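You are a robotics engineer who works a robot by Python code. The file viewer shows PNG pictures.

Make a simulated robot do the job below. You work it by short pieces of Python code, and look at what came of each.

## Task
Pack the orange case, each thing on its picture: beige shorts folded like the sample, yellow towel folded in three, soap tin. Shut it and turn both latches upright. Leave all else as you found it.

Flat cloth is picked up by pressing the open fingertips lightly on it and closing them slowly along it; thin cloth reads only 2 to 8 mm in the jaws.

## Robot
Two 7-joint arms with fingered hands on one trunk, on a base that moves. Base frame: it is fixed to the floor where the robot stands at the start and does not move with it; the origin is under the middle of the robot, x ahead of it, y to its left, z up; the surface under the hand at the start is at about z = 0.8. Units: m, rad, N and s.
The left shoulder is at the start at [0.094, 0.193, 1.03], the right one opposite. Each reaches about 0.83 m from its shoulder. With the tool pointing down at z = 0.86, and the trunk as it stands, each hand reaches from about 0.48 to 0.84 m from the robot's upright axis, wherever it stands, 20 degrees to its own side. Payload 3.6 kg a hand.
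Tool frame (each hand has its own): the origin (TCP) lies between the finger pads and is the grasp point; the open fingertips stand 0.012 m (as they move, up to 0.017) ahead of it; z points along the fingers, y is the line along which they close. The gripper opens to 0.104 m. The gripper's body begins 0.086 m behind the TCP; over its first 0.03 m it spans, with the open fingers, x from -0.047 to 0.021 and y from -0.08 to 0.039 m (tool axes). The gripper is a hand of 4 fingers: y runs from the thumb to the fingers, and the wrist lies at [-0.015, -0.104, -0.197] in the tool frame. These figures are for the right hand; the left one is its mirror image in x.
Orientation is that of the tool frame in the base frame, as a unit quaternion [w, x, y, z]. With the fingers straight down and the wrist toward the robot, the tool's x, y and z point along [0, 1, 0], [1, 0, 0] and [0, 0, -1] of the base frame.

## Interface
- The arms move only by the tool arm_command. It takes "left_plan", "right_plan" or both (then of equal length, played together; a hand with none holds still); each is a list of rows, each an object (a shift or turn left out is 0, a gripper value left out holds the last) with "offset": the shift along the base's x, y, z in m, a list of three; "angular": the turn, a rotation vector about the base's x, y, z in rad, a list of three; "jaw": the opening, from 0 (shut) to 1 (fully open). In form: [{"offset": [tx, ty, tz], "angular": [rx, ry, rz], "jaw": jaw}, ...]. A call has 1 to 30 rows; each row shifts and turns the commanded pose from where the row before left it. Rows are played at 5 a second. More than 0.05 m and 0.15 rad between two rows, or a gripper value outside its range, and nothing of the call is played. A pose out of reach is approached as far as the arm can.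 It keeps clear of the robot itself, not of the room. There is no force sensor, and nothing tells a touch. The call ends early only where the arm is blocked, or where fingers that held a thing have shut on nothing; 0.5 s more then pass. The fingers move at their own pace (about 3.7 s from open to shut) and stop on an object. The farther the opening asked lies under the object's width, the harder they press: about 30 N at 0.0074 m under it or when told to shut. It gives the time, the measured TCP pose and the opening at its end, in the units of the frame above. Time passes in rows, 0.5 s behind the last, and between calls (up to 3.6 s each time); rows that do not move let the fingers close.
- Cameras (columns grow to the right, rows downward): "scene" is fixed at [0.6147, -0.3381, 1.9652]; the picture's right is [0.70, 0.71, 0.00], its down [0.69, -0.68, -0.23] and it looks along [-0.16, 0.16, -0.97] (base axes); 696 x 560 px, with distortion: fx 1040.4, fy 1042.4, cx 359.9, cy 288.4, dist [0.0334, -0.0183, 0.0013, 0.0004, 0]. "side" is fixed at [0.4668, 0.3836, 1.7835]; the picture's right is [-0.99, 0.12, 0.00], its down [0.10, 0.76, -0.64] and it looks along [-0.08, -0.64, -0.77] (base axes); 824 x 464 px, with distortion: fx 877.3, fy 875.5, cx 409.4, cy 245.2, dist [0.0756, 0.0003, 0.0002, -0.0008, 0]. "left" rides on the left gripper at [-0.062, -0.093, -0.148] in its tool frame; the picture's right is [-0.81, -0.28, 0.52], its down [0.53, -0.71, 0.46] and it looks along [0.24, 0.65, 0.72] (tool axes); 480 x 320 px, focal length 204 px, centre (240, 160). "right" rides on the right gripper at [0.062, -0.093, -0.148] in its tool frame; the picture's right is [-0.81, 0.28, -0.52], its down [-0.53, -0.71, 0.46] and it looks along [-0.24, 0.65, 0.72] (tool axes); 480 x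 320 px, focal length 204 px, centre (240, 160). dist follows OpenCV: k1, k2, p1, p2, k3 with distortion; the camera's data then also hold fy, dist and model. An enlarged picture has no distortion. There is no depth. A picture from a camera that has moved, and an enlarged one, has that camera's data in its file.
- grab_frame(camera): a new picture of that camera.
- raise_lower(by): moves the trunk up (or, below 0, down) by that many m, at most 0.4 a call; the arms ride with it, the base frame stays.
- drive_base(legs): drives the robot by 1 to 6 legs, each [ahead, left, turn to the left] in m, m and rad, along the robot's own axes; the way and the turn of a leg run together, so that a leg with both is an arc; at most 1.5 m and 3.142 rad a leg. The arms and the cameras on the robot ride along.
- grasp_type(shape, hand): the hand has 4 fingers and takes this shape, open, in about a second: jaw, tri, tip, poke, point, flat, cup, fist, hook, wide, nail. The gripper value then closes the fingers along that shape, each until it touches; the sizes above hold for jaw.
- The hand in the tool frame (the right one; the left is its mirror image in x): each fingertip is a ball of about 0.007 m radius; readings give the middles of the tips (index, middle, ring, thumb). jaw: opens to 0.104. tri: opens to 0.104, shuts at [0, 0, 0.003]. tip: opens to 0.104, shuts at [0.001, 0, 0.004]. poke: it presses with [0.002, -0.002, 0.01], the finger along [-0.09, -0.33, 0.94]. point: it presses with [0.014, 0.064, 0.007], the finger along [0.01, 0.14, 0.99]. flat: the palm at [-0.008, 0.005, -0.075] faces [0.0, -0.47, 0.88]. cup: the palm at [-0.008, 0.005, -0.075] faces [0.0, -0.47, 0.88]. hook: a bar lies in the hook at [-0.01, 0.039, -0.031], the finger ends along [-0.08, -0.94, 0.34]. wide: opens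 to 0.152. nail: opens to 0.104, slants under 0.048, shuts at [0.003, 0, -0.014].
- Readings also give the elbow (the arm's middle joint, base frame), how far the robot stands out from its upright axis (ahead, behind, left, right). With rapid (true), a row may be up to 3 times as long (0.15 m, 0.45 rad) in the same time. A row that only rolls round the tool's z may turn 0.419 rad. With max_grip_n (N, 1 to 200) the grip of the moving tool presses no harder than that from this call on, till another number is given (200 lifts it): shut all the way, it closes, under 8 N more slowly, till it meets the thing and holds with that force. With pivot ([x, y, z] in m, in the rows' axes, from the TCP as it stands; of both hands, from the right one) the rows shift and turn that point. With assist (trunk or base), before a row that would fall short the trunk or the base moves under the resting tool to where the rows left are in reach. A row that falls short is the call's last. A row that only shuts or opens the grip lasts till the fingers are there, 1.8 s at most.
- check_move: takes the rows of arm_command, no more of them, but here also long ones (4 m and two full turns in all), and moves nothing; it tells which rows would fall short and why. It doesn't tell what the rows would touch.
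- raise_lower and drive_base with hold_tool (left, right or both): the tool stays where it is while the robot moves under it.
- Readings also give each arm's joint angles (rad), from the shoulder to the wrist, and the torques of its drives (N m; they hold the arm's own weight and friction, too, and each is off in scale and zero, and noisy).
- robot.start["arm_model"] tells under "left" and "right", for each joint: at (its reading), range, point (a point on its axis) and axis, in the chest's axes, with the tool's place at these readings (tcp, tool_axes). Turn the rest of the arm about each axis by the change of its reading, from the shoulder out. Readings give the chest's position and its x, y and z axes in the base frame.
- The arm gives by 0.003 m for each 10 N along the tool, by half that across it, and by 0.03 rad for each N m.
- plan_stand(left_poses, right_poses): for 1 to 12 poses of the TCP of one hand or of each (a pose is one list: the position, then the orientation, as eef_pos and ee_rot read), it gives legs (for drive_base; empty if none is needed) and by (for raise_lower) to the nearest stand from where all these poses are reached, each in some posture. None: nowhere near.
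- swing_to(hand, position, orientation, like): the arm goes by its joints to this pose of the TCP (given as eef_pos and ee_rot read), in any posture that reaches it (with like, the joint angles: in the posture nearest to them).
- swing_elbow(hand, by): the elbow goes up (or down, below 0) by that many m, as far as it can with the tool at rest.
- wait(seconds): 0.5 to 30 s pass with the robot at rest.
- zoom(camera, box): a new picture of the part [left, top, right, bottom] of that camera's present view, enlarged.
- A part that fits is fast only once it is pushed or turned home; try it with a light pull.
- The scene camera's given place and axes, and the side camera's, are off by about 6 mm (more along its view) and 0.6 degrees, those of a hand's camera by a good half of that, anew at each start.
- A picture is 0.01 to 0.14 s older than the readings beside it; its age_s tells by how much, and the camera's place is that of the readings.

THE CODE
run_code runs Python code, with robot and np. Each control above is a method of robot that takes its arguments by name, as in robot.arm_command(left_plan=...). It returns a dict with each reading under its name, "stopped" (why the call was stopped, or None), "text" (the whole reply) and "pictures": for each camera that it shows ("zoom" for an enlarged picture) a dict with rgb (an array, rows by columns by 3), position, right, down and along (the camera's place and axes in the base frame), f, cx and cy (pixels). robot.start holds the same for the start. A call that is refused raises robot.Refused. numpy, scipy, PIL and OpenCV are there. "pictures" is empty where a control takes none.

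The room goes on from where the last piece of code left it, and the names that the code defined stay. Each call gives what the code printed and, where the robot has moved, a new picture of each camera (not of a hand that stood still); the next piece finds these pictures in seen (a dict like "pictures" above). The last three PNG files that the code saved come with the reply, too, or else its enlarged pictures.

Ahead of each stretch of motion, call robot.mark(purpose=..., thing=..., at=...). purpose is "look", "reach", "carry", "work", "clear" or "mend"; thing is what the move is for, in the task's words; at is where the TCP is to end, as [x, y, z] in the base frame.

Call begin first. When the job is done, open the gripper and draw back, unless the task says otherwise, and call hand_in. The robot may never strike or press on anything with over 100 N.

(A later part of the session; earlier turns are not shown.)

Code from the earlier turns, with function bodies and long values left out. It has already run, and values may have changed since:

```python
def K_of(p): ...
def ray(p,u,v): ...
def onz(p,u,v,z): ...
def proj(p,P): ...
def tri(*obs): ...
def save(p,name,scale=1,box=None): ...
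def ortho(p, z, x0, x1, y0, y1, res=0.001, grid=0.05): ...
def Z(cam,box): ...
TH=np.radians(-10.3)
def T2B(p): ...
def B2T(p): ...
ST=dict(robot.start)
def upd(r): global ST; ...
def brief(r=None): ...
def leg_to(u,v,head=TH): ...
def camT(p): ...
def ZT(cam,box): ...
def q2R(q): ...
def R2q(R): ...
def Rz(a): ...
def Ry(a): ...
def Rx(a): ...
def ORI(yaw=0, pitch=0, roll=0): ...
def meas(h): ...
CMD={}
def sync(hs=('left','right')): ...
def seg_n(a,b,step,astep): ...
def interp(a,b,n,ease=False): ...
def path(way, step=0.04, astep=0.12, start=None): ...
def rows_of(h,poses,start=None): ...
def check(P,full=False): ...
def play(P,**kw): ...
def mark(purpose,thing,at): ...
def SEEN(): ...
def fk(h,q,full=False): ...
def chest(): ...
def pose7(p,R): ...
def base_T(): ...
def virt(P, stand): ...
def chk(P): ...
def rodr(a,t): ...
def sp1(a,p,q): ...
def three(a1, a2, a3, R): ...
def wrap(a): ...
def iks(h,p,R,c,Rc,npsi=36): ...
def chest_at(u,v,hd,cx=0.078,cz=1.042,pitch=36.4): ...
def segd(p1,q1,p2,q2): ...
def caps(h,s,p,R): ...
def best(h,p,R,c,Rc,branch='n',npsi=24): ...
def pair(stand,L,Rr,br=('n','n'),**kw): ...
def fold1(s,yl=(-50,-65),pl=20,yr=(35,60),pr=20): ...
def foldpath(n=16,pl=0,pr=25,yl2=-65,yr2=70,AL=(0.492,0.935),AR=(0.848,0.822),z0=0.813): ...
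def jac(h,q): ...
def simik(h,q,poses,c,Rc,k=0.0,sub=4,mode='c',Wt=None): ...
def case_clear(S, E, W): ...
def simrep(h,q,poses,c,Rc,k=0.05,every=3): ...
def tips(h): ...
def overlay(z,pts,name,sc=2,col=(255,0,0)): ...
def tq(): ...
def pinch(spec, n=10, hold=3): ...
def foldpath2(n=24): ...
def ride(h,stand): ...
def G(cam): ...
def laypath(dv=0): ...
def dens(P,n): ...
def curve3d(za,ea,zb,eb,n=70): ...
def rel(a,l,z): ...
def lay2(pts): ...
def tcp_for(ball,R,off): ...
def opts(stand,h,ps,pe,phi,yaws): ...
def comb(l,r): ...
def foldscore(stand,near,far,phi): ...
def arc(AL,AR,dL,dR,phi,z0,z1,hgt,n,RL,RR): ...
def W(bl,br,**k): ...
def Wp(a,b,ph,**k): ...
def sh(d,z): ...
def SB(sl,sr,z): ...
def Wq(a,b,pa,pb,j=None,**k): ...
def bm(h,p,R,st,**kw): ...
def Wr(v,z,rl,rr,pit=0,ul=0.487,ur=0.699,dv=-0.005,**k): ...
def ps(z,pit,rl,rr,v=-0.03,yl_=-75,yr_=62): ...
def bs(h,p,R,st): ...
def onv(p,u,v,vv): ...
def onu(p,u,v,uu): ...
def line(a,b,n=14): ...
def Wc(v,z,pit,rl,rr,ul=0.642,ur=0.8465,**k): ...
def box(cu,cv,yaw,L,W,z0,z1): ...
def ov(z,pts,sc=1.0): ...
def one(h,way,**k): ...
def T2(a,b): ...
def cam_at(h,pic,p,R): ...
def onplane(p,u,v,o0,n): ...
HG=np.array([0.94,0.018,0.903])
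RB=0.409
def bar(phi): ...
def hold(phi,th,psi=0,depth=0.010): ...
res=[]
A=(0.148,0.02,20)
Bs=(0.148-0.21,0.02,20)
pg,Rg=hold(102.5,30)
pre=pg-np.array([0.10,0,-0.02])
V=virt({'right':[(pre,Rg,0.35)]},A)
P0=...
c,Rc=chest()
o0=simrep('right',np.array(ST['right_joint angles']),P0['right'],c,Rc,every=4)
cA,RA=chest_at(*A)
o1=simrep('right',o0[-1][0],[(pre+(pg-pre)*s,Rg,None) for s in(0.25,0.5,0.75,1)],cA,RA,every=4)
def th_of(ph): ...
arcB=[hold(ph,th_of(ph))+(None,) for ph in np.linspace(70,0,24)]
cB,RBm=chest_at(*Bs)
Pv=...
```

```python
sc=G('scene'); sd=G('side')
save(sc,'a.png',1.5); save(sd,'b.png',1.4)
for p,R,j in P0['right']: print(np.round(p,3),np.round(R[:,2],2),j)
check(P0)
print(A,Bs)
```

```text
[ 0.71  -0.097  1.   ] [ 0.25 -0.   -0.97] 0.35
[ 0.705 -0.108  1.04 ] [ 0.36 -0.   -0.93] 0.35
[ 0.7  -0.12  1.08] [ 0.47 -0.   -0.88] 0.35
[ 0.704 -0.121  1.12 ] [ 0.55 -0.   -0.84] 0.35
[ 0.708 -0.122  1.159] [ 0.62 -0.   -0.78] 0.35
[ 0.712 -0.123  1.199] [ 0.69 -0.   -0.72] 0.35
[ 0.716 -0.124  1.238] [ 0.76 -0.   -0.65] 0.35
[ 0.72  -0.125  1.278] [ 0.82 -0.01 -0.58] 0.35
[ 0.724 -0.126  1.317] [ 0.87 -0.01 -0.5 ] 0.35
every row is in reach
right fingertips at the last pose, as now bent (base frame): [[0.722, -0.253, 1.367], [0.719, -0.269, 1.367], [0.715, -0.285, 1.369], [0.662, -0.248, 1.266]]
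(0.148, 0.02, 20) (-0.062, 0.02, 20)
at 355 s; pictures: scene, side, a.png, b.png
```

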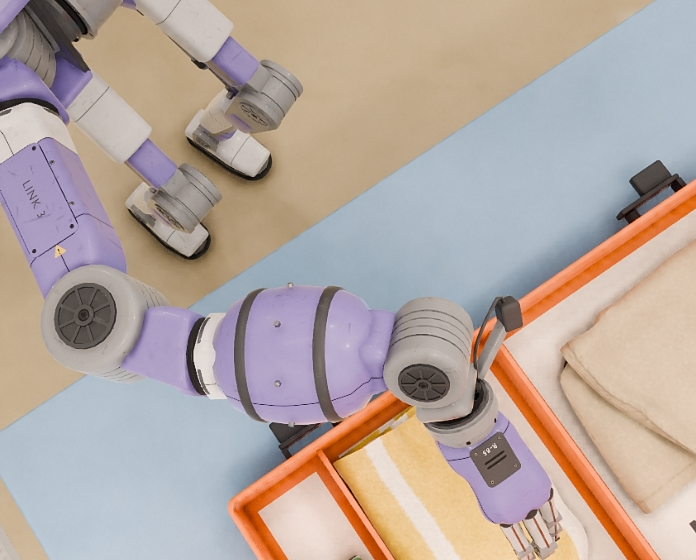

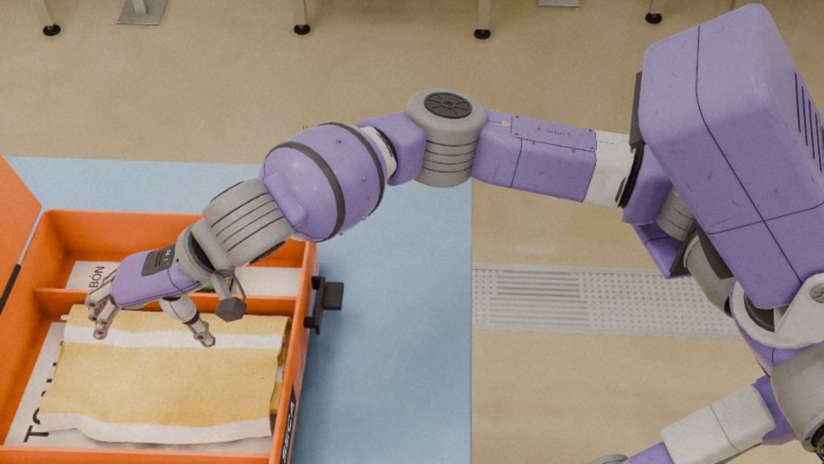

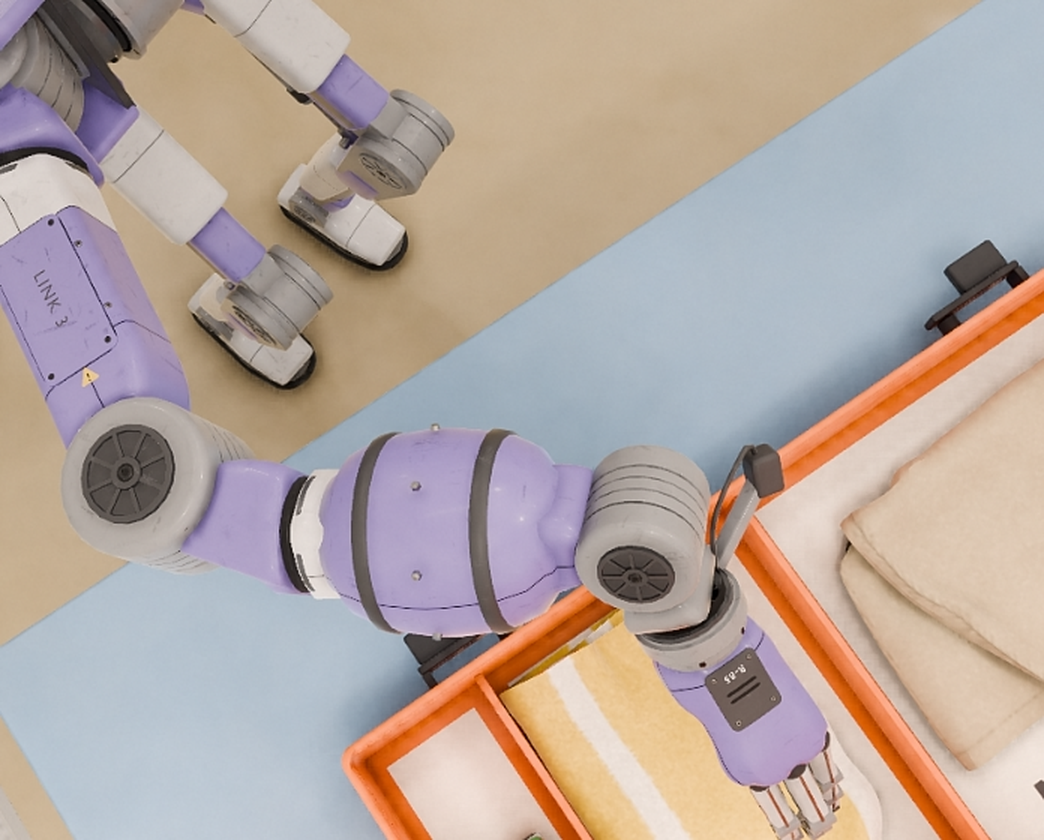

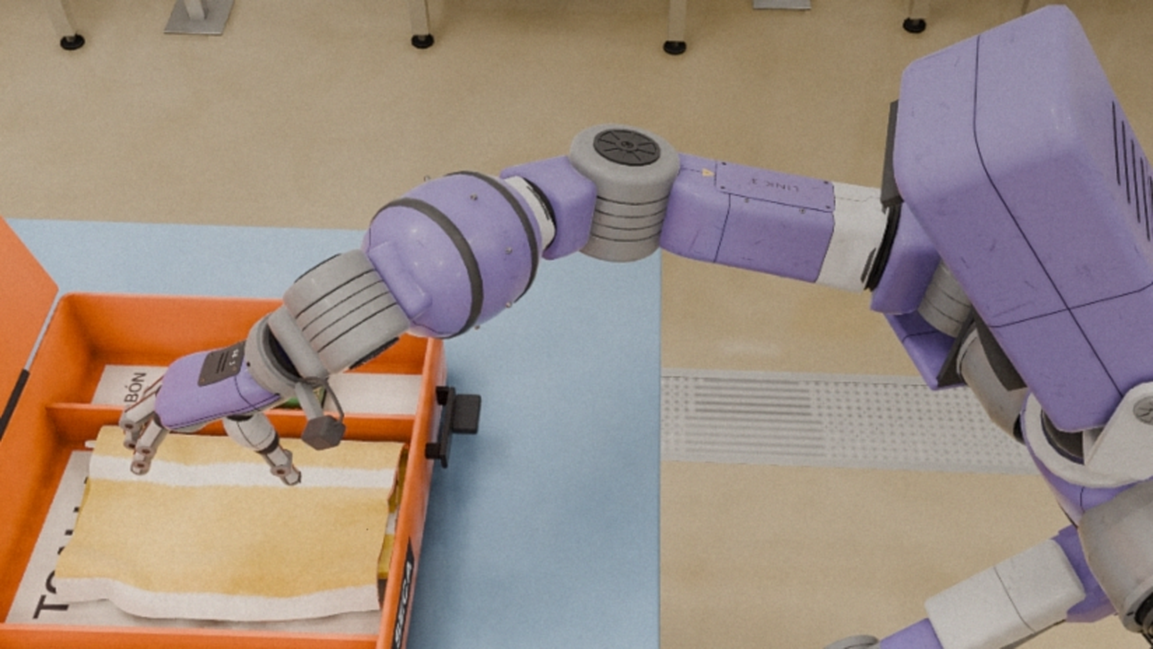

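```python
mark('reach','lid of the orange case',pg)
r=play(P0)
S30={'right':G('right')}
save(S30['right'],'a.png',2)
print(brief())
```

```text
err {'right': (array([-0.0006,  0.0005,  0.0004]), 0.005)} w {'right': 0.0376} t 357.7
["right joints allow a turn about the tool's z of: [1.047, -1.396]"]
stopped None t 357.7 base [-0.0855, -0.1043, 0.162] trunk [-0.26, 0.276]
left T [0.3136 0.4203 0.9998] q [0.002, 0.709, 0.705, -0.001] w 0.0294 j [2.339, 1.325, -1.197, 1.716, 1.534, -1.435, 0.232]
right T [ 0.7231 -0.1251  1.3177] q [0.385, 0.667, 0.554, 0.317] w 0.0376 j [2.683, 0.621, -1.358, 1.246, 0.426, -1.108, 0.977]
None
at 358 s; pictures: scene, right, side, a.png
```

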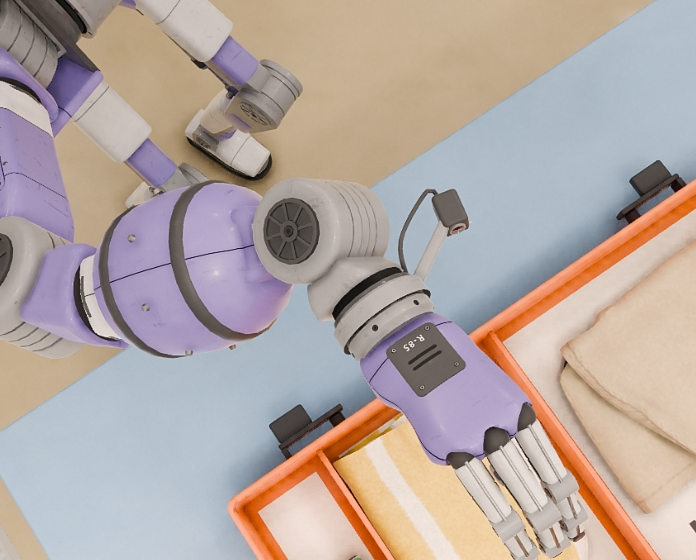

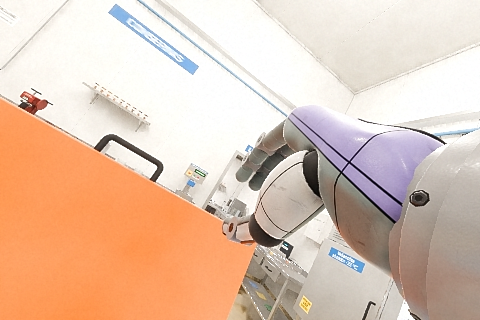

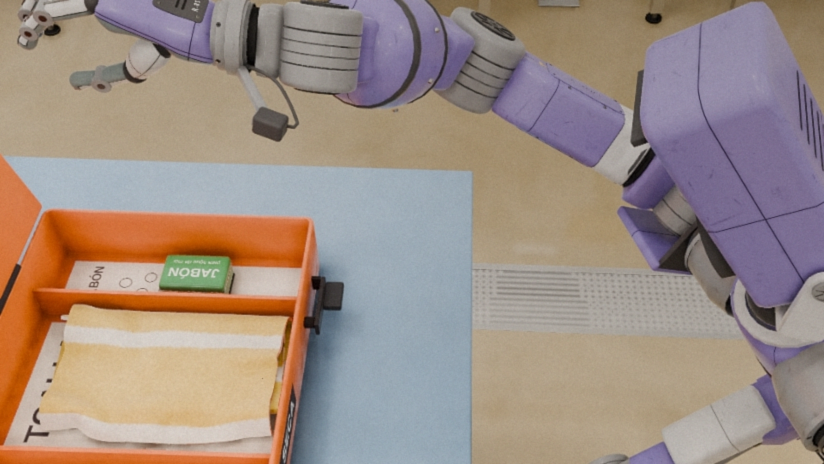

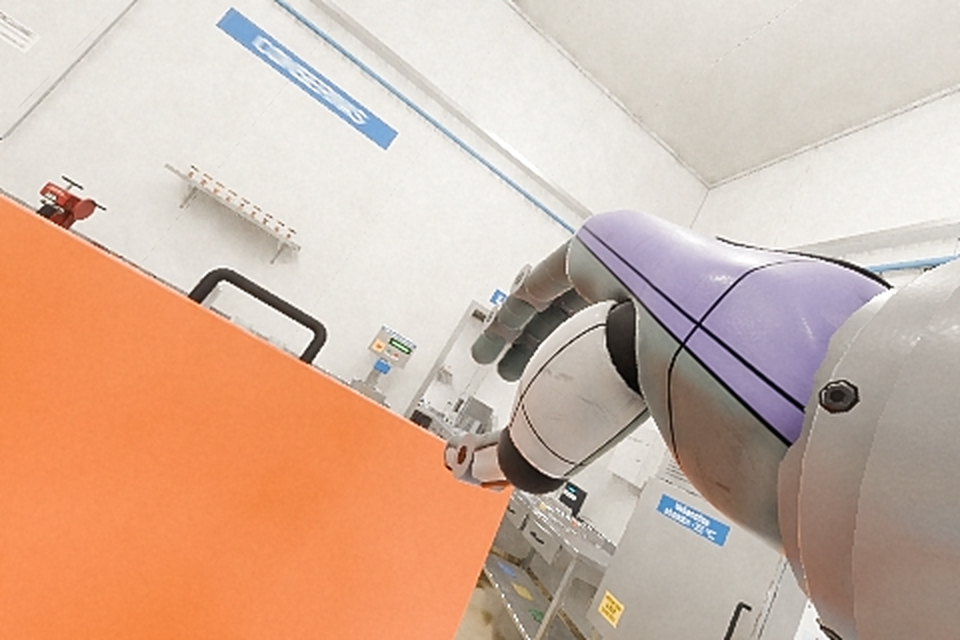

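```python
Z30=ZT('right',[60,110,200,204])
save(ov(Z30,[bar(102.5)+np.array([0,d,0]) for d in(-0.061,0,0.061)],1.5),'a.png')
print(Z30['rgb'].shape)
# also zooms of latches from both fixed cameras for later
ZL={'side':ZT('side',[280,255,380,350]),'scR':ZT('scene',[250,380,360,470]),'scL':ZT('scene',[596,145,696,235])}
save(ZL['side'],'b.png'); save(ZL['scR'],'c.png')
```

```text
(320, 480, 3)
at 358 s; pictures: a.png, b.png, c.png
```

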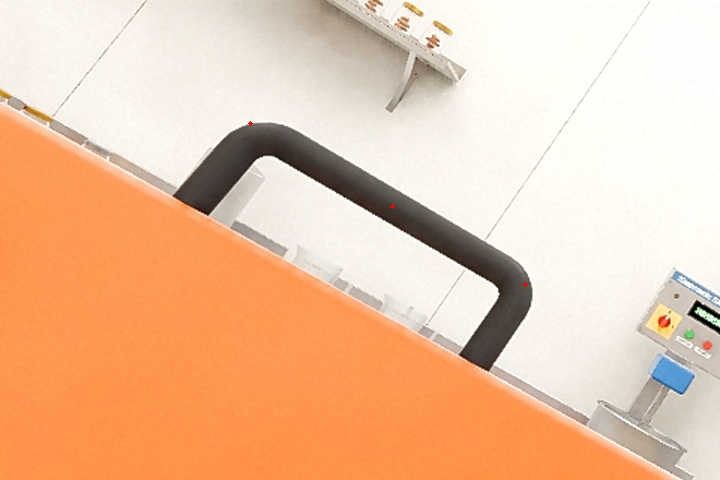

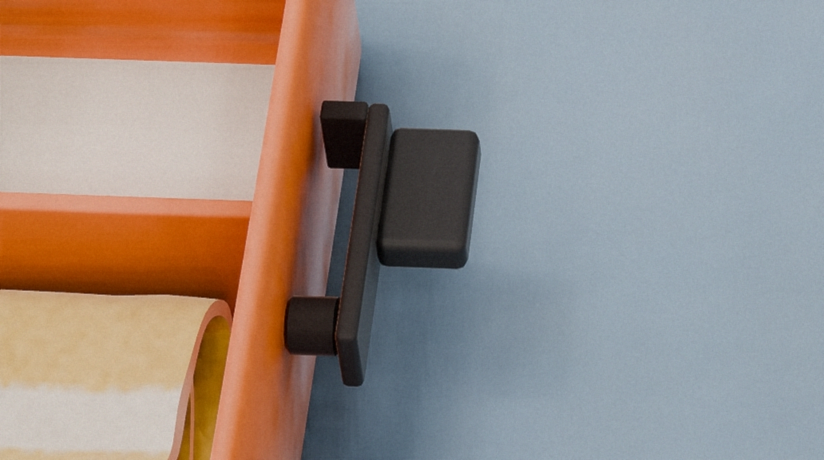

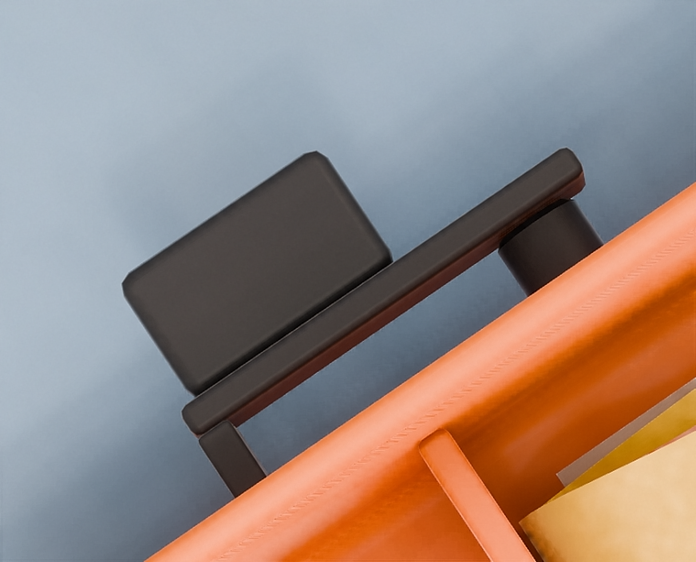

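```python
lg=leg_to(A[0],A[1],TH+np.radians(A[2])); print(lg)
mark('reach','lid of the orange case',pre)
r=upd(robot.drive_base(legs=[lg])); sync()
print(r['stopped'], base_T()); print(brief())
S31={'right':G('right')}
pts=[bar(102.5)+np.array([0,d,0]) for d in(-0.061,0,0.061)]
save(ov(S31['right'],pts,2),'a.png')
```

```text
[0.24755847757065988, 0.05748161653418543, 0.007296937443449947]
None (np.float64(0.15094556132764075), np.float64(0.023975769340804177), np.float64(20.154874076250156))
stopped None t 359.9 base [0.1528, -0.0034, 0.172] trunk [-0.26, 0.276]
left T [0.5233 0.5631 0.9998] q [0.002, 0.706, 0.708, -0.001] w 0.0294 j [2.34, 1.325, -1.197, 1.716, 1.534, -1.436, 0.232]
right T [0.9381 0.0215 1.3177] q [0.383, 0.664, 0.556, 0.321] w 0.0376 j [2.681, 0.625, -1.356, 1.251, 0.421, -1.107, 0.984]
None
at 360 s; pictures: scene, right, left, side, a.png
```

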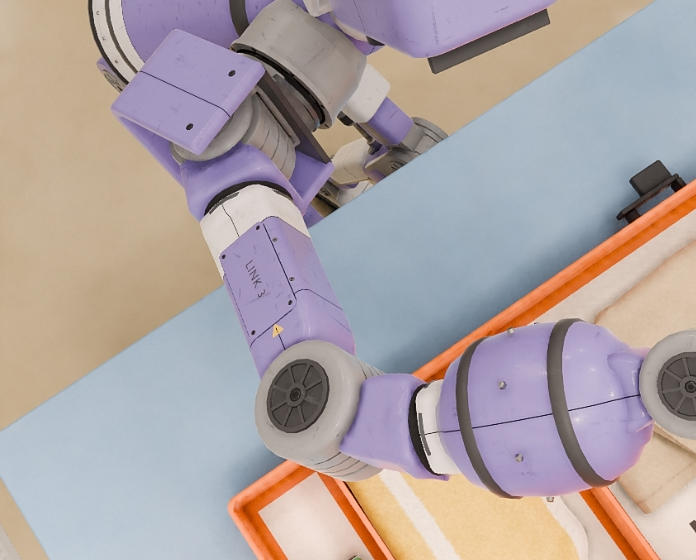

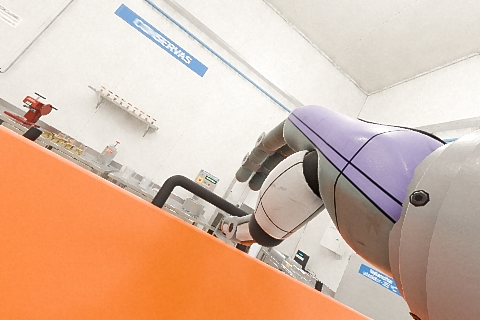

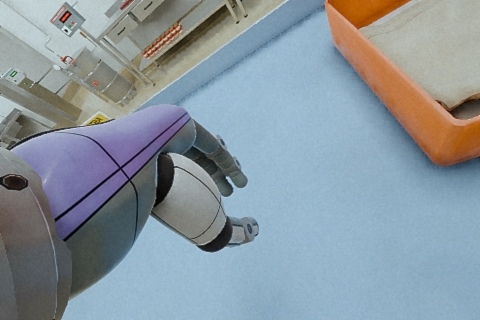

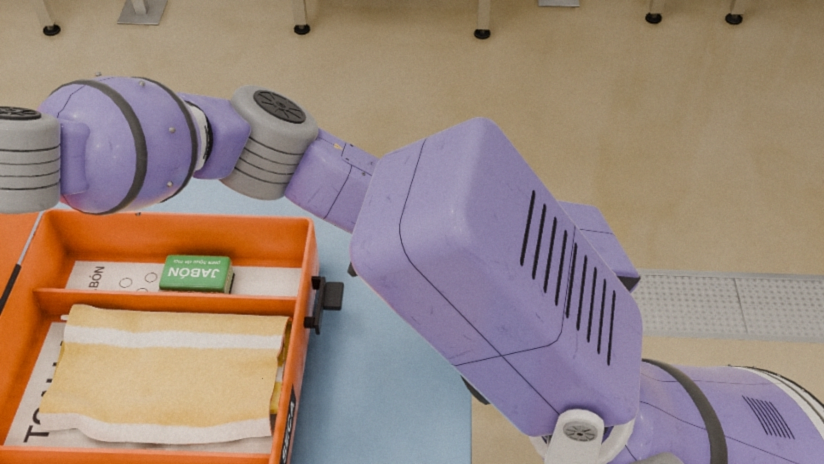

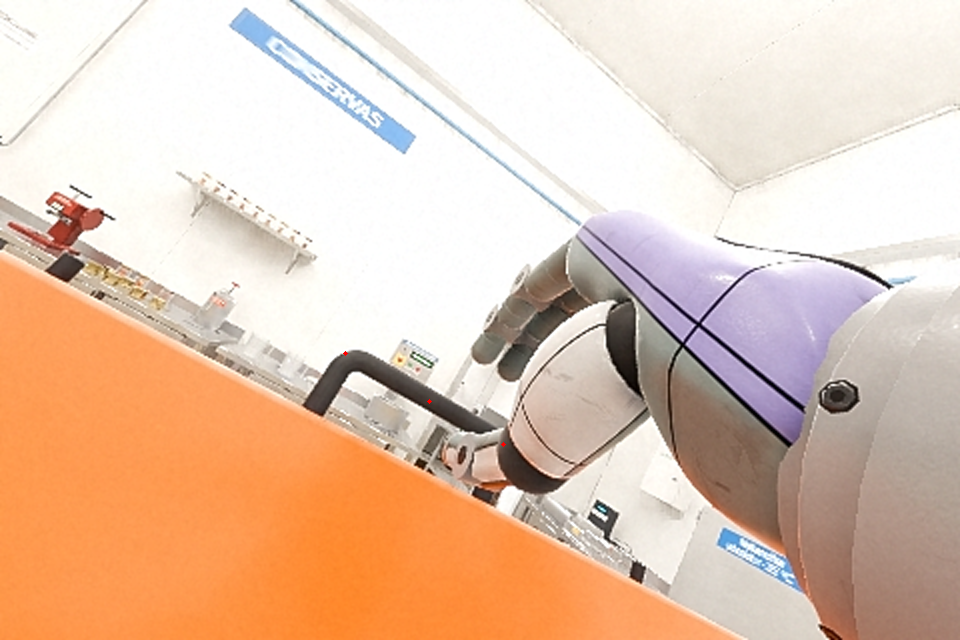

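```python
Z31=ZT('right',[140,160,275,250])
save(Z31,'a.png',2); save(Z30,'b.png',2)
print(tips('right'), meas('right'))
```

```text
[[ 0.9542  0.0273  1.337 ]
 [ 0.9545  0.0104  1.3368]
 [ 0.9511 -0.0055  1.3402]
 [ 0.9273  0.0219  1.294 ]] (array([0.9381, 0.0215, 1.3177]), array([[-0.0034,  0.5004,  0.8658],
       [ 1.    ,  0.0014,  0.0031],
       [ 0.0004,  0.8658, -0.5004]]))
at 360 s; pictures: a.png, b.png
```

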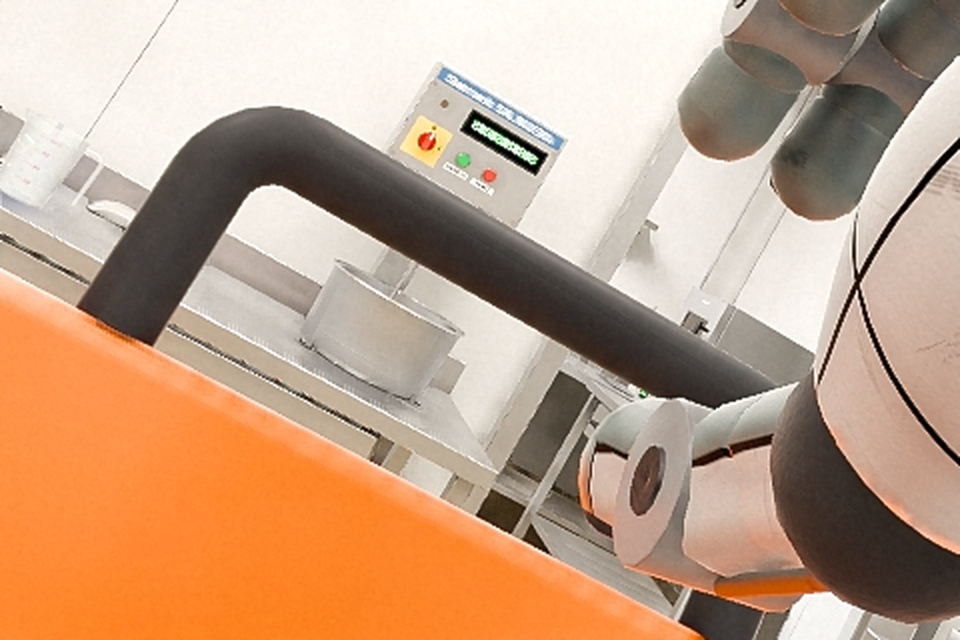

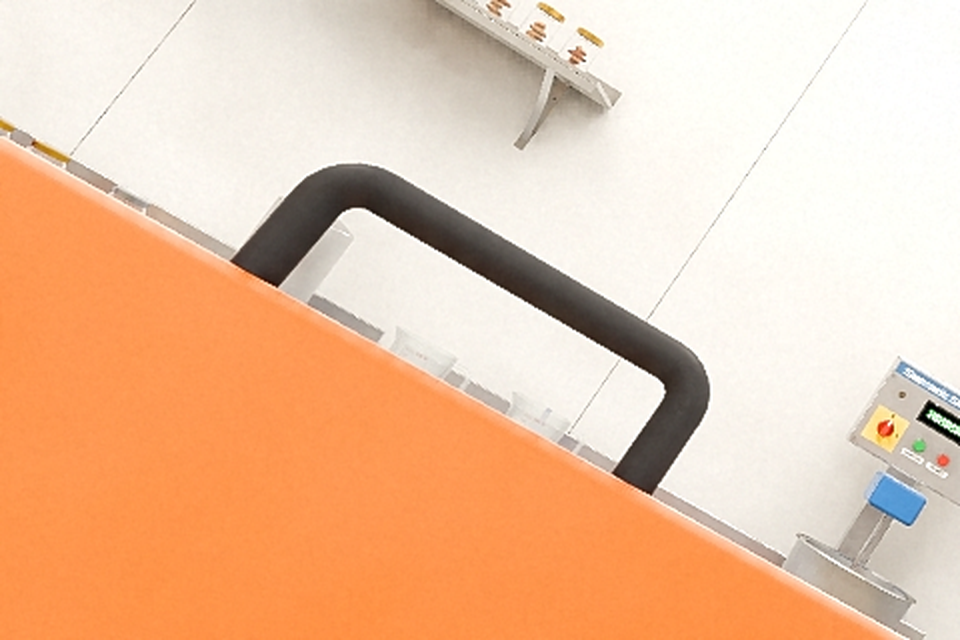

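```python
def isect(a,b,c,d):
    a,b,c,d=map(lambda x:np.array(x,float),(a,b,c,d)); t=np.linalg.solve(np.array([b-a,c-d]).T,c-a); return a+t[0]*(b-a)
c31=isect((118,322),(196,195),(340,178),(680,365)); c30=isect((256,273),(312,205),(400,204),(650,345))
print(c31,c30)
C,e=tri((Z31,*(c31/2)),(Z30,*(c30/2))); print('corner',C,e)
F,e=tri((Z31,116/2,325/2),(Z30,255/2,273/2)); print('foot',F,e)
c30r=isect((635,482),(685,405),(400,204),(650,345))
print('right corner on u',onu(Z30,*(c30r/2),C[0]))
for uv in [(340,178),(500,266),(680,365)]: print(onu(Z31,uv[0]/2,uv[1]/2,C[0]))
for uv in [(0,272),(300,425),(690,630)]: print('edge',onu(Z31,uv[0]/2,uv[1]/2,F[0]))
# diameter
print(onu(Z31,515/2,228/2,C[0])-onu(Z31,478/2,296/2,C[0]))
# where do the tips project?
save(ov(Z31,tips('right'),2),'a.png')
```

```text
[240.1648 123.0906] [340.4724 170.4264]
corner [1.0307 0.077  1.3018] [0.0001, 0.0001]
foot [1.0225 0.0763 1.2643] [0.0, 0.0]
right corner on u [ 1.0307 -0.0437  1.3037]
[1.0307 0.0572 1.3023]
[1.0307 0.0239 1.3029]
[ 1.0307 -0.0162  1.3037]
edge [1.0225 0.0962 1.2632]
edge [1.0225 0.0416 1.2637]
edge [ 1.0225 -0.0401  1.2636]
[0.     0.0006 0.0139]
at 360 s; pictures: a.png
```

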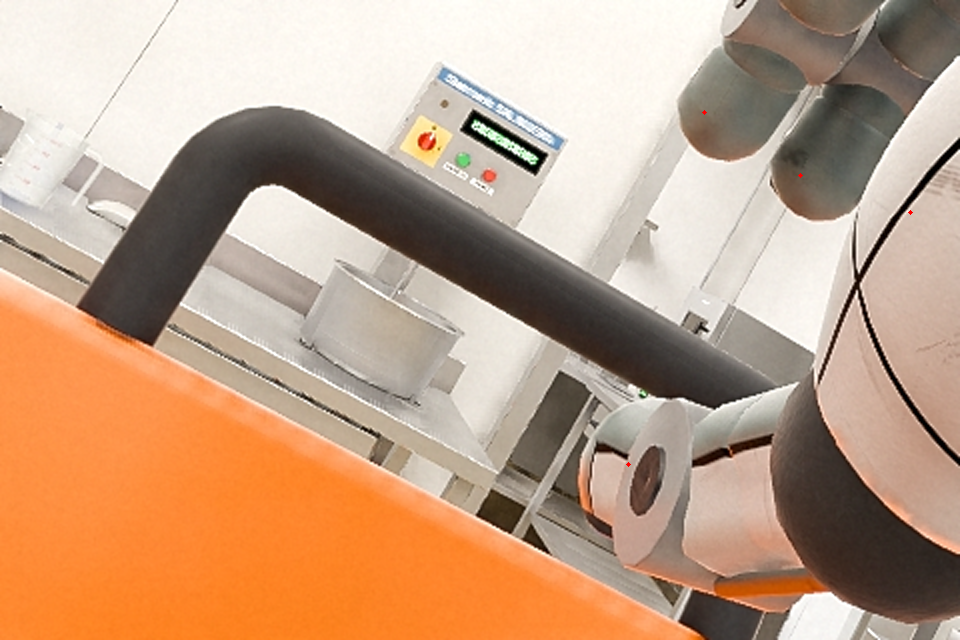

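```python
BAR=np.array([1.0307,0.0195,1.3028])
HG=np.array([0.94,0.0195,0.903]); RB=0.410
Rg=ORI(0,60)
pg=BAR+Rg[:,2]*0.010+Rg[:,1]*0.007
PA=one('right',[dict(right=(pg-Rg[:,2]*0.04,Rg,0.35),step=0.03),dict(right=(pg,Rg,0.35),step=0.014)])
check(PA)
for su in(-0.03,-0.045,-0.062):
    st=(su,0.024,20.15)
    c_,Rc_=chest_at(*st)
    poses=[hold(ph,th_of(ph))+(0,) for ph in np.arange(77,-0.1,-5.5)]
    print(su,[bs('right',p,R,st) for p,R,_ in poses[::2]+poses[-1:]])
```

```text
every row is in reach
right fingertips at the last pose, as now bent (base frame): [[1.046, -0.164, 1.324], [1.043, -0.181, 1.324], [1.037, -0.196, 1.327], [1.019, -0.166, 1.28]]
-0.03 [0.53, 0.68, 0.55, 0.36, 0.27, 0.21, 0.11, 0.11, 0.11]
-0.045 [-1, 0.67, 0.58, 0.41, 0.3, 0.26, 0.16, 0.16, 0.16]
-0.062 [-1, 0.65, 0.64, 0.46, 0.33, 0.32, 0.22, 0.21, 0.21]
at 360 s; pictures: scene, side
```

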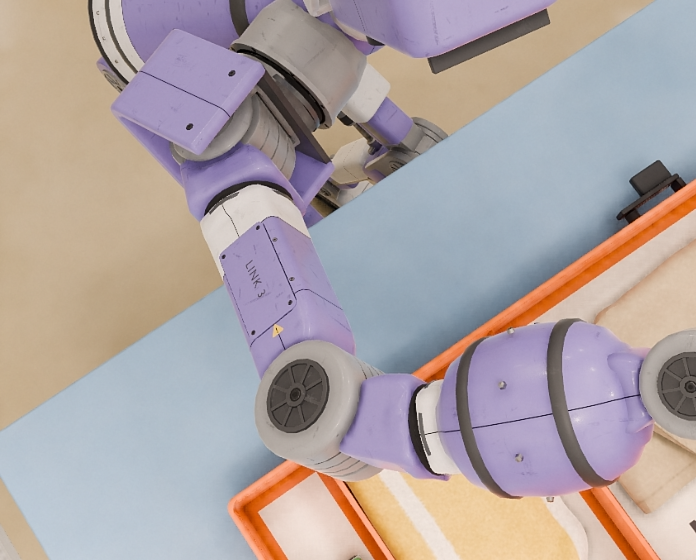

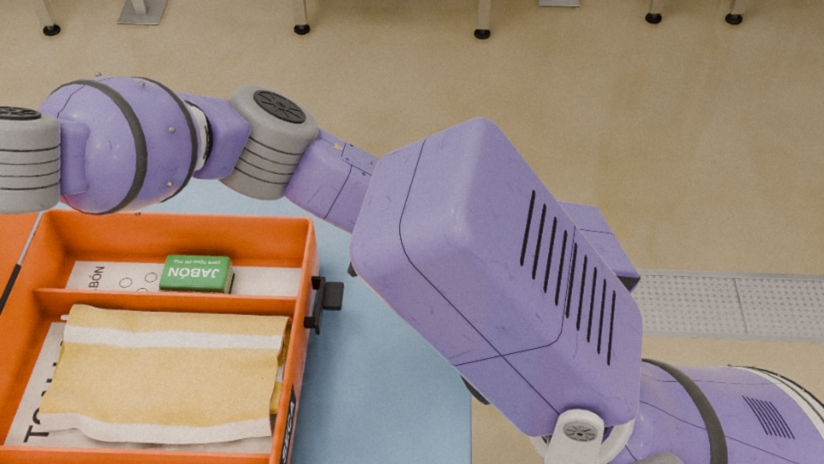

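```python
mark('reach','lid of the orange case',pg)
r=play(PA)
S32={'right':G('right')}
Z32=ZT('right',[180,120,330,270])
save(Z32,'a.png',2)
print(tips('right'))
```

```text
err {'right': (array([ 0.0006, -0.0002, -0.0002]), 0.003)} w {'right': 0.0376} t 361.5
["right joints allow a turn about the tool's z of: [0.175, -0.175]"]
[[ 1.0596  0.0251  1.323 ]
 [ 1.0598  0.0082  1.3228]
 [ 1.0565 -0.0077  1.3262]
 [ 1.0327  0.0198  1.28  ]]
at 361 s; pictures: scene, right, side, a.png
```

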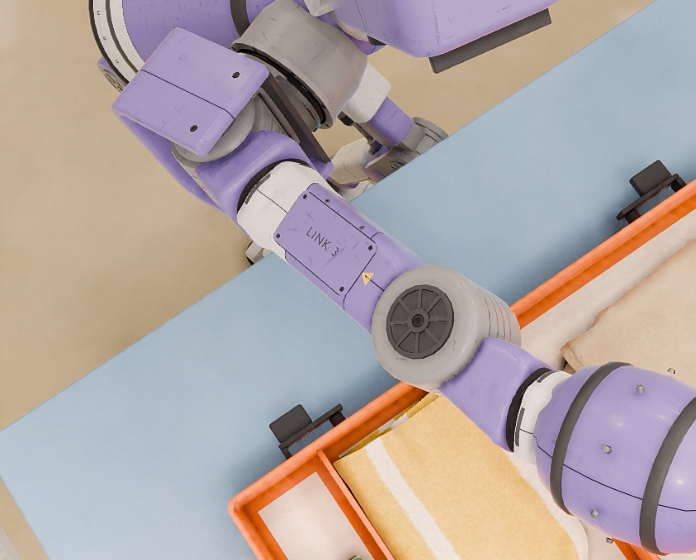

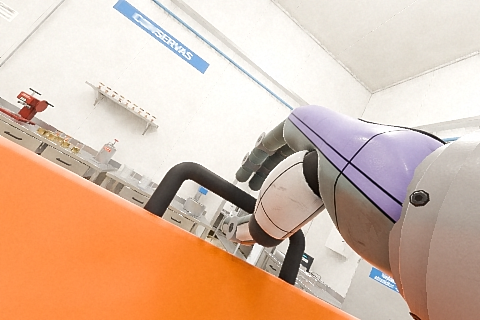

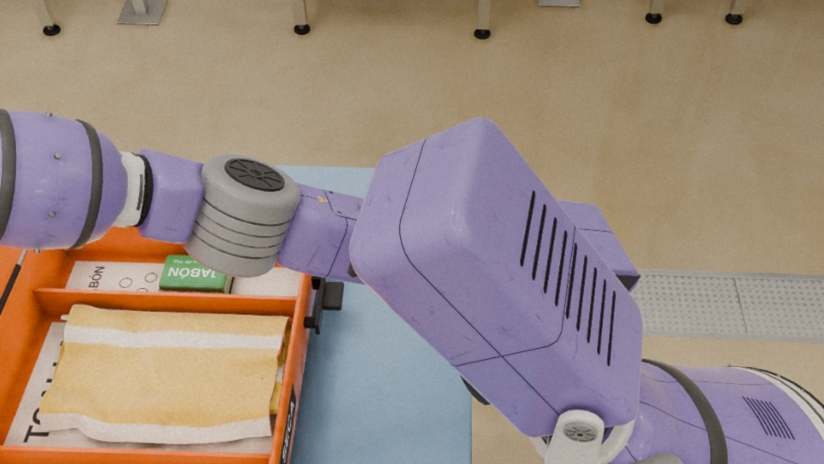

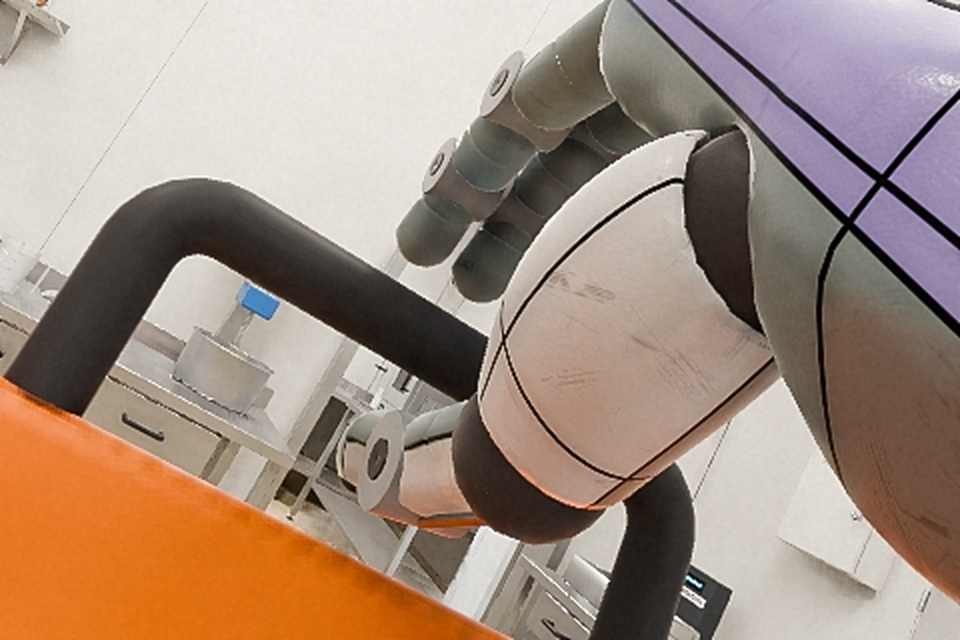

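```python
pg2=BAR+Rg[:,2]*0.010+Rg[:,1]*0.001
mark('reach','lid of the orange case',pg2)
P=one('right',[dict(right=(pg2,Rg,0.0),n=3),dict(right=(pg2,Rg,0.0),n=4)])
r=play(P)
print(tq() if callable(tq) else '')
Z33=ZT('right',[180,120,330,270])
save(Z33,'a.png',2)
print(tips('right'), ST['right_fingertips'])
```

```text
err {'right': (array([-0.0001,  0.0001,  0.0003]), 0.004)} w {'right': 0.001} t 363.3
["right joints allow a turn about the tool's z of: [0.175, -0.175]"]
tqL [10.08, -1.75, 6.07, -0.35, -0.16, 0.7, 0.01] tqR [19.35, -1.19, 3.44, 0.83, -0.41, 0.63, 0.12]
tipsL [[-0.0061, 0.0209, 0.0038], [0.0114, 0.0203, 0.0042], [0.0273, 0.0216, -0.0002], [0.0003, -0.0219, 0.0032]]
tipsR [[0.0062, 0.0063, 0.0038], [-0.0111, 0.0035, 0.0042], [-0.0266, 0.0032, 0.0009], [0.0001, -0.0133, 0.0038]]
None
[[ 1.0462  0.0258  1.3026]
 [ 1.0452  0.0085  1.2999]
 [ 1.0422 -0.007   1.3013]
 [ 1.0364  0.0197  1.2856]] [[0.0062, 0.0063, 0.0038], [-0.0111, 0.0035, 0.0042], [-0.0266, 0.0032, 0.0009], [0.0001, -0.0133, 0.0038]]
at 363 s; pictures: scene, right, side, a.png
```

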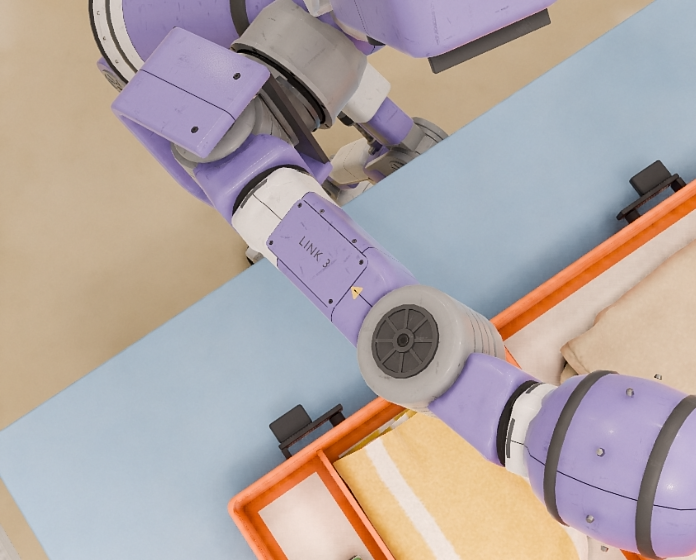

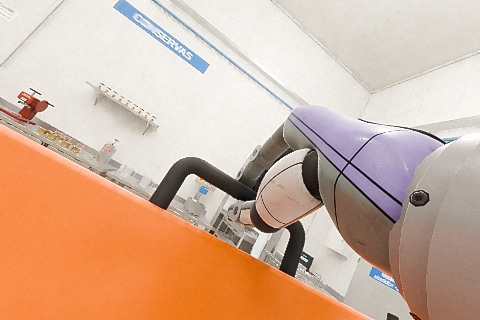

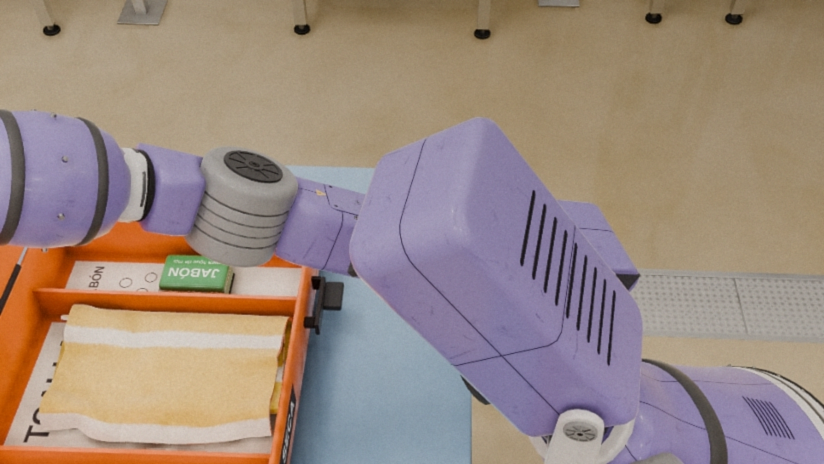

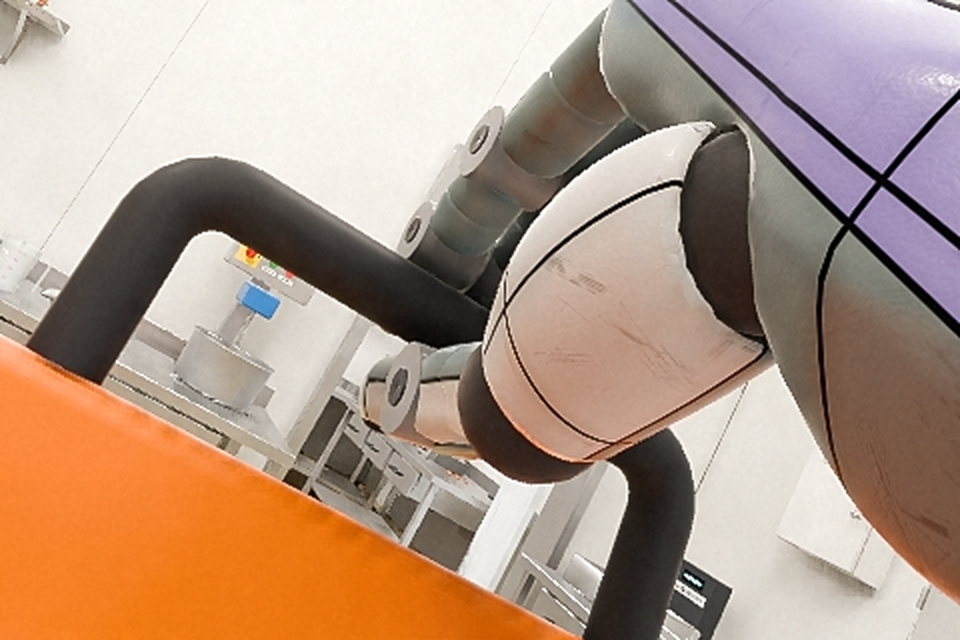

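```python
u,v,hd=base_T()
lg=leg_to(u-0.192,v,TH+np.radians(hd)); print(lg)
mark('work','lid of the orange case',meas('right')[0]-np.array([0.192,0,0]))
r=upd(robot.drive_base(legs=[lg])); 
print(r['text']); print(base_T()); print(brief()); tq()
S34={'right':G('right')}
Z34=ZT('right',[140,120,340,300]); save(Z34,'a.png',2)
```

```text
[-0.18024281992638175, 0.0661553162261803, -2.7755575615628914e-17]
t: 365.1
left_eef_pos: [0.4319, 0.4942, 0.9993]
left_ee_rot: [0.001, 0.706, 0.708, -0.002]
left_grip_width: 0.0294
left_shape: jaw
left_fingertips: [[-0.0061, 0.0209, 0.0038], [0.0114, 0.0203, 0.0042], [0.0273, 0.0216, -0.0002], [0.0003, -0.0219, 0.0032]]
left_joint angles: [2.34, 1.325, -1.197, 1.716, 1.534, -1.436, 0.232]
left_joint torques: [9.96, -1.53, 6.3, -0.19, -0.19, 0.65, -0.01]
left_elbow: [0.074, 0.546, 1.057]
right_eef_pos: [0.8456, -0.1349, 1.2913]
right_ee_rot: [0.385, 0.664, 0.555, 0.32]
right_grip_width: 0.0
right_shape: jaw
right_fingertips: [[0.0056, 0.003, 0.003], [-0.0104, -0.0064, 0.0012], [-0.026, -0.0009, -0.0006], [0.0013, -0.0044, 0.0015]]
right_joint angles: [2.613, 0.34, -1.328, 0.525, 0.415, -0.649, 0.838]
right_joint torques: [33.29, -2.37, 6.25, 3.11, -1.81, 2.61, 0.37]
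right_elbow: [0.376, -0.172, 1.16]
trunk travel left (down, up): [-0.26, 0.276]
robot x, y, heading: [-0.0335, 0.0296, 0.167]
stands out: [0.86, 0.29, 0.55, 0.36]
chest position: [0.0446, 0.0446, 1.0444]
chest axes: [[0.7938, 0.1365, -0.5926], [-0.169, 0.9856, 0.0006], [0.5842, 0.0997, 0.8055]]
(np.float64(-0.0382526943382176), np.float64(0.02313312291643512), np.float64(19.86839517868475))
stopped None t 365.1 base [-0.0335, 0.0296, 0.167] trunk [-0.26, 0.276]
left T [0.3366 0.5635 0.9993] q [0.001, 0.706, 0.708, -0.002] w 0.0294 j [2.34, 1.325, -1.197, 1.716, 1.534, -1.436, 0.232]
right T [0.8561 0.0185 1.2913] q [0.385, 0.664, 0.555, 0.32] w 0.0 j [2.613, 0.34, -1.328, 0.525, 0.415, -0.649, 0.838]
None
tqL [9.96, -1.53, 6.3, -0.19, -0.19, 0.65, -0.01] tqR [33.29, -2.37, 6.25, 3.11, -1.81, 2.61, 0.37]
tipsL [[-0.0061, 0.0209, 0.0038], [0.0114, 0.0203, 0.0042], [0.0273, 0.0216, -0.0002], [0.0003, -0.0219, 0.0032]]
tipsR [[0.0056, 0.003, 0.003], [-0.0104, -0.0064, 0.0012], [-0.026, -0.0009, -0.0006], [0.0013, -0.0044, 0.0015]]
at 365 s; pictures: scene, right, left, side, a.png
```

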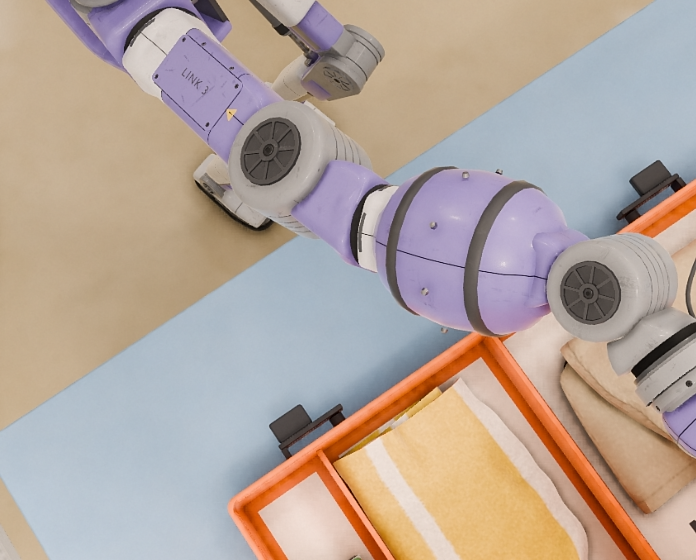

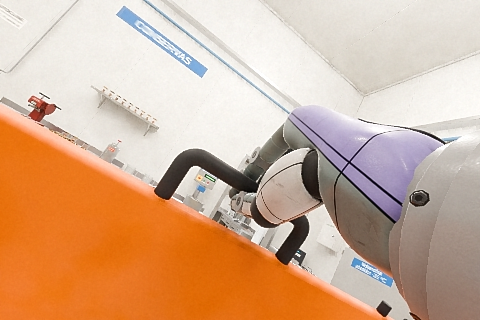

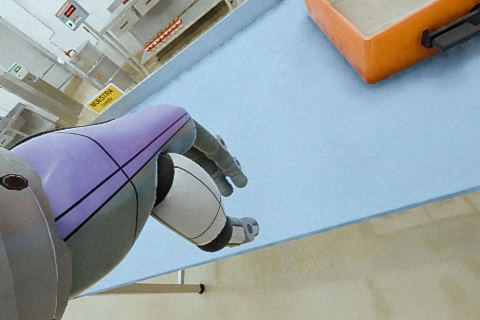

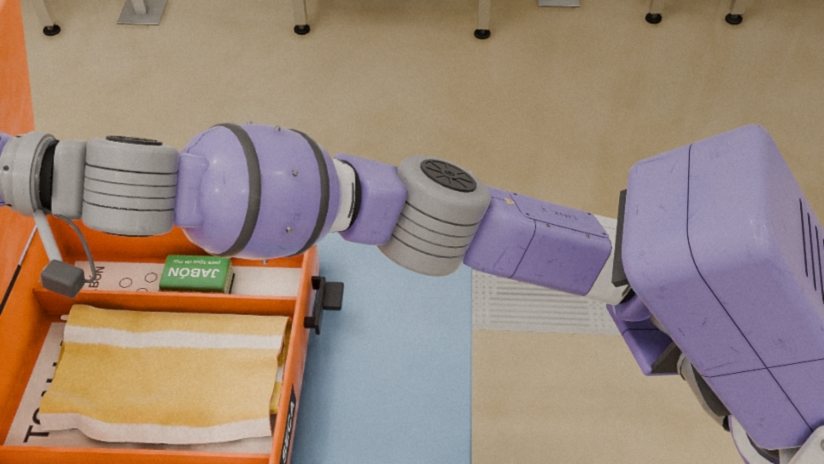

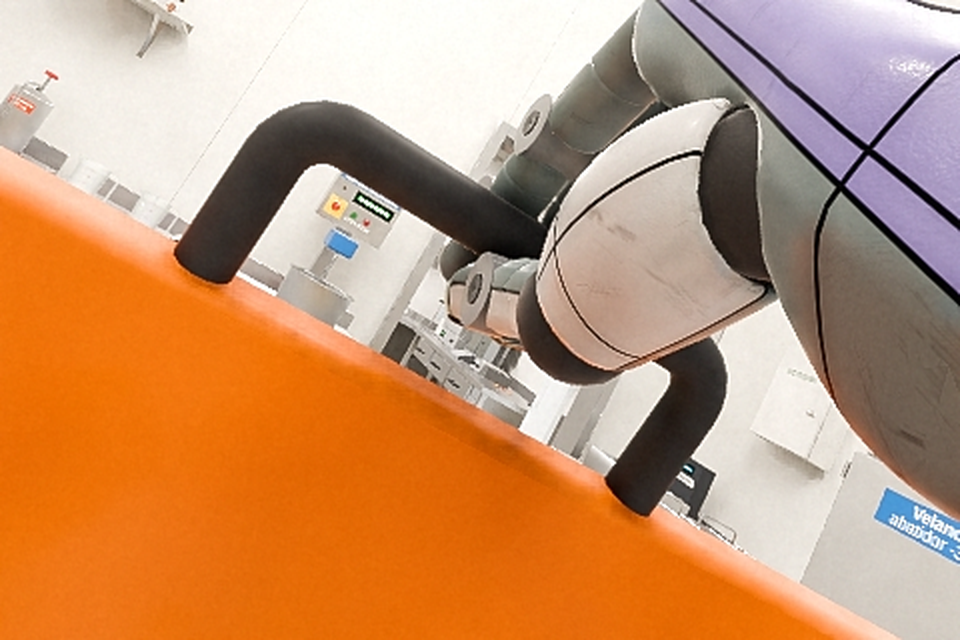

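```python
cl=isect((205,265),(268,165),(380,158),(490,220)); print(cl)
X=onv(Z34,*(cl/2),0.077); print('corner L',X)
print('foot L',onv(Z34,205/2,265/2,0.0765)); print('foot R',onv(Z34,633/2,495/2,-0.0437))
p,R=meas('right'); print('bar in tool',R.T@(X-p))
for Zp,cc in[(Z33,isect((66,365),(140,235),(270,215),(400,293)))]:
    X0=onv(Zp,*(cc/2),0.077); print('before',X0)
print('r',np.hypot(*(X-HG)[[0,2]]),np.degrees(np.arctan2((X-HG)[2],-(X-HG)[0])))
print(CMD['right'])
```

```text
[300.6031 113.249 ]
corner L [0.8377 0.077  1.301 ]
foot L [0.8355 0.0765 1.2653]
foot R [ 0.8474 -0.0437  1.2645]
bar in tool [ 0.0585 -0.0006 -0.0209]
before [1.098  0.077  1.3085]
r 0.4109603542213788 75.58374886102901
(array([1.0399, 0.0195, 1.2987]), array([[ 0.   ,  0.5  ,  0.866],
       [ 1.   ,  0.   ,  0.   ],
       [ 0.   ,  0.866, -0.5  ]]))
at 365 s; pictures: none, as the robot has not moved
```

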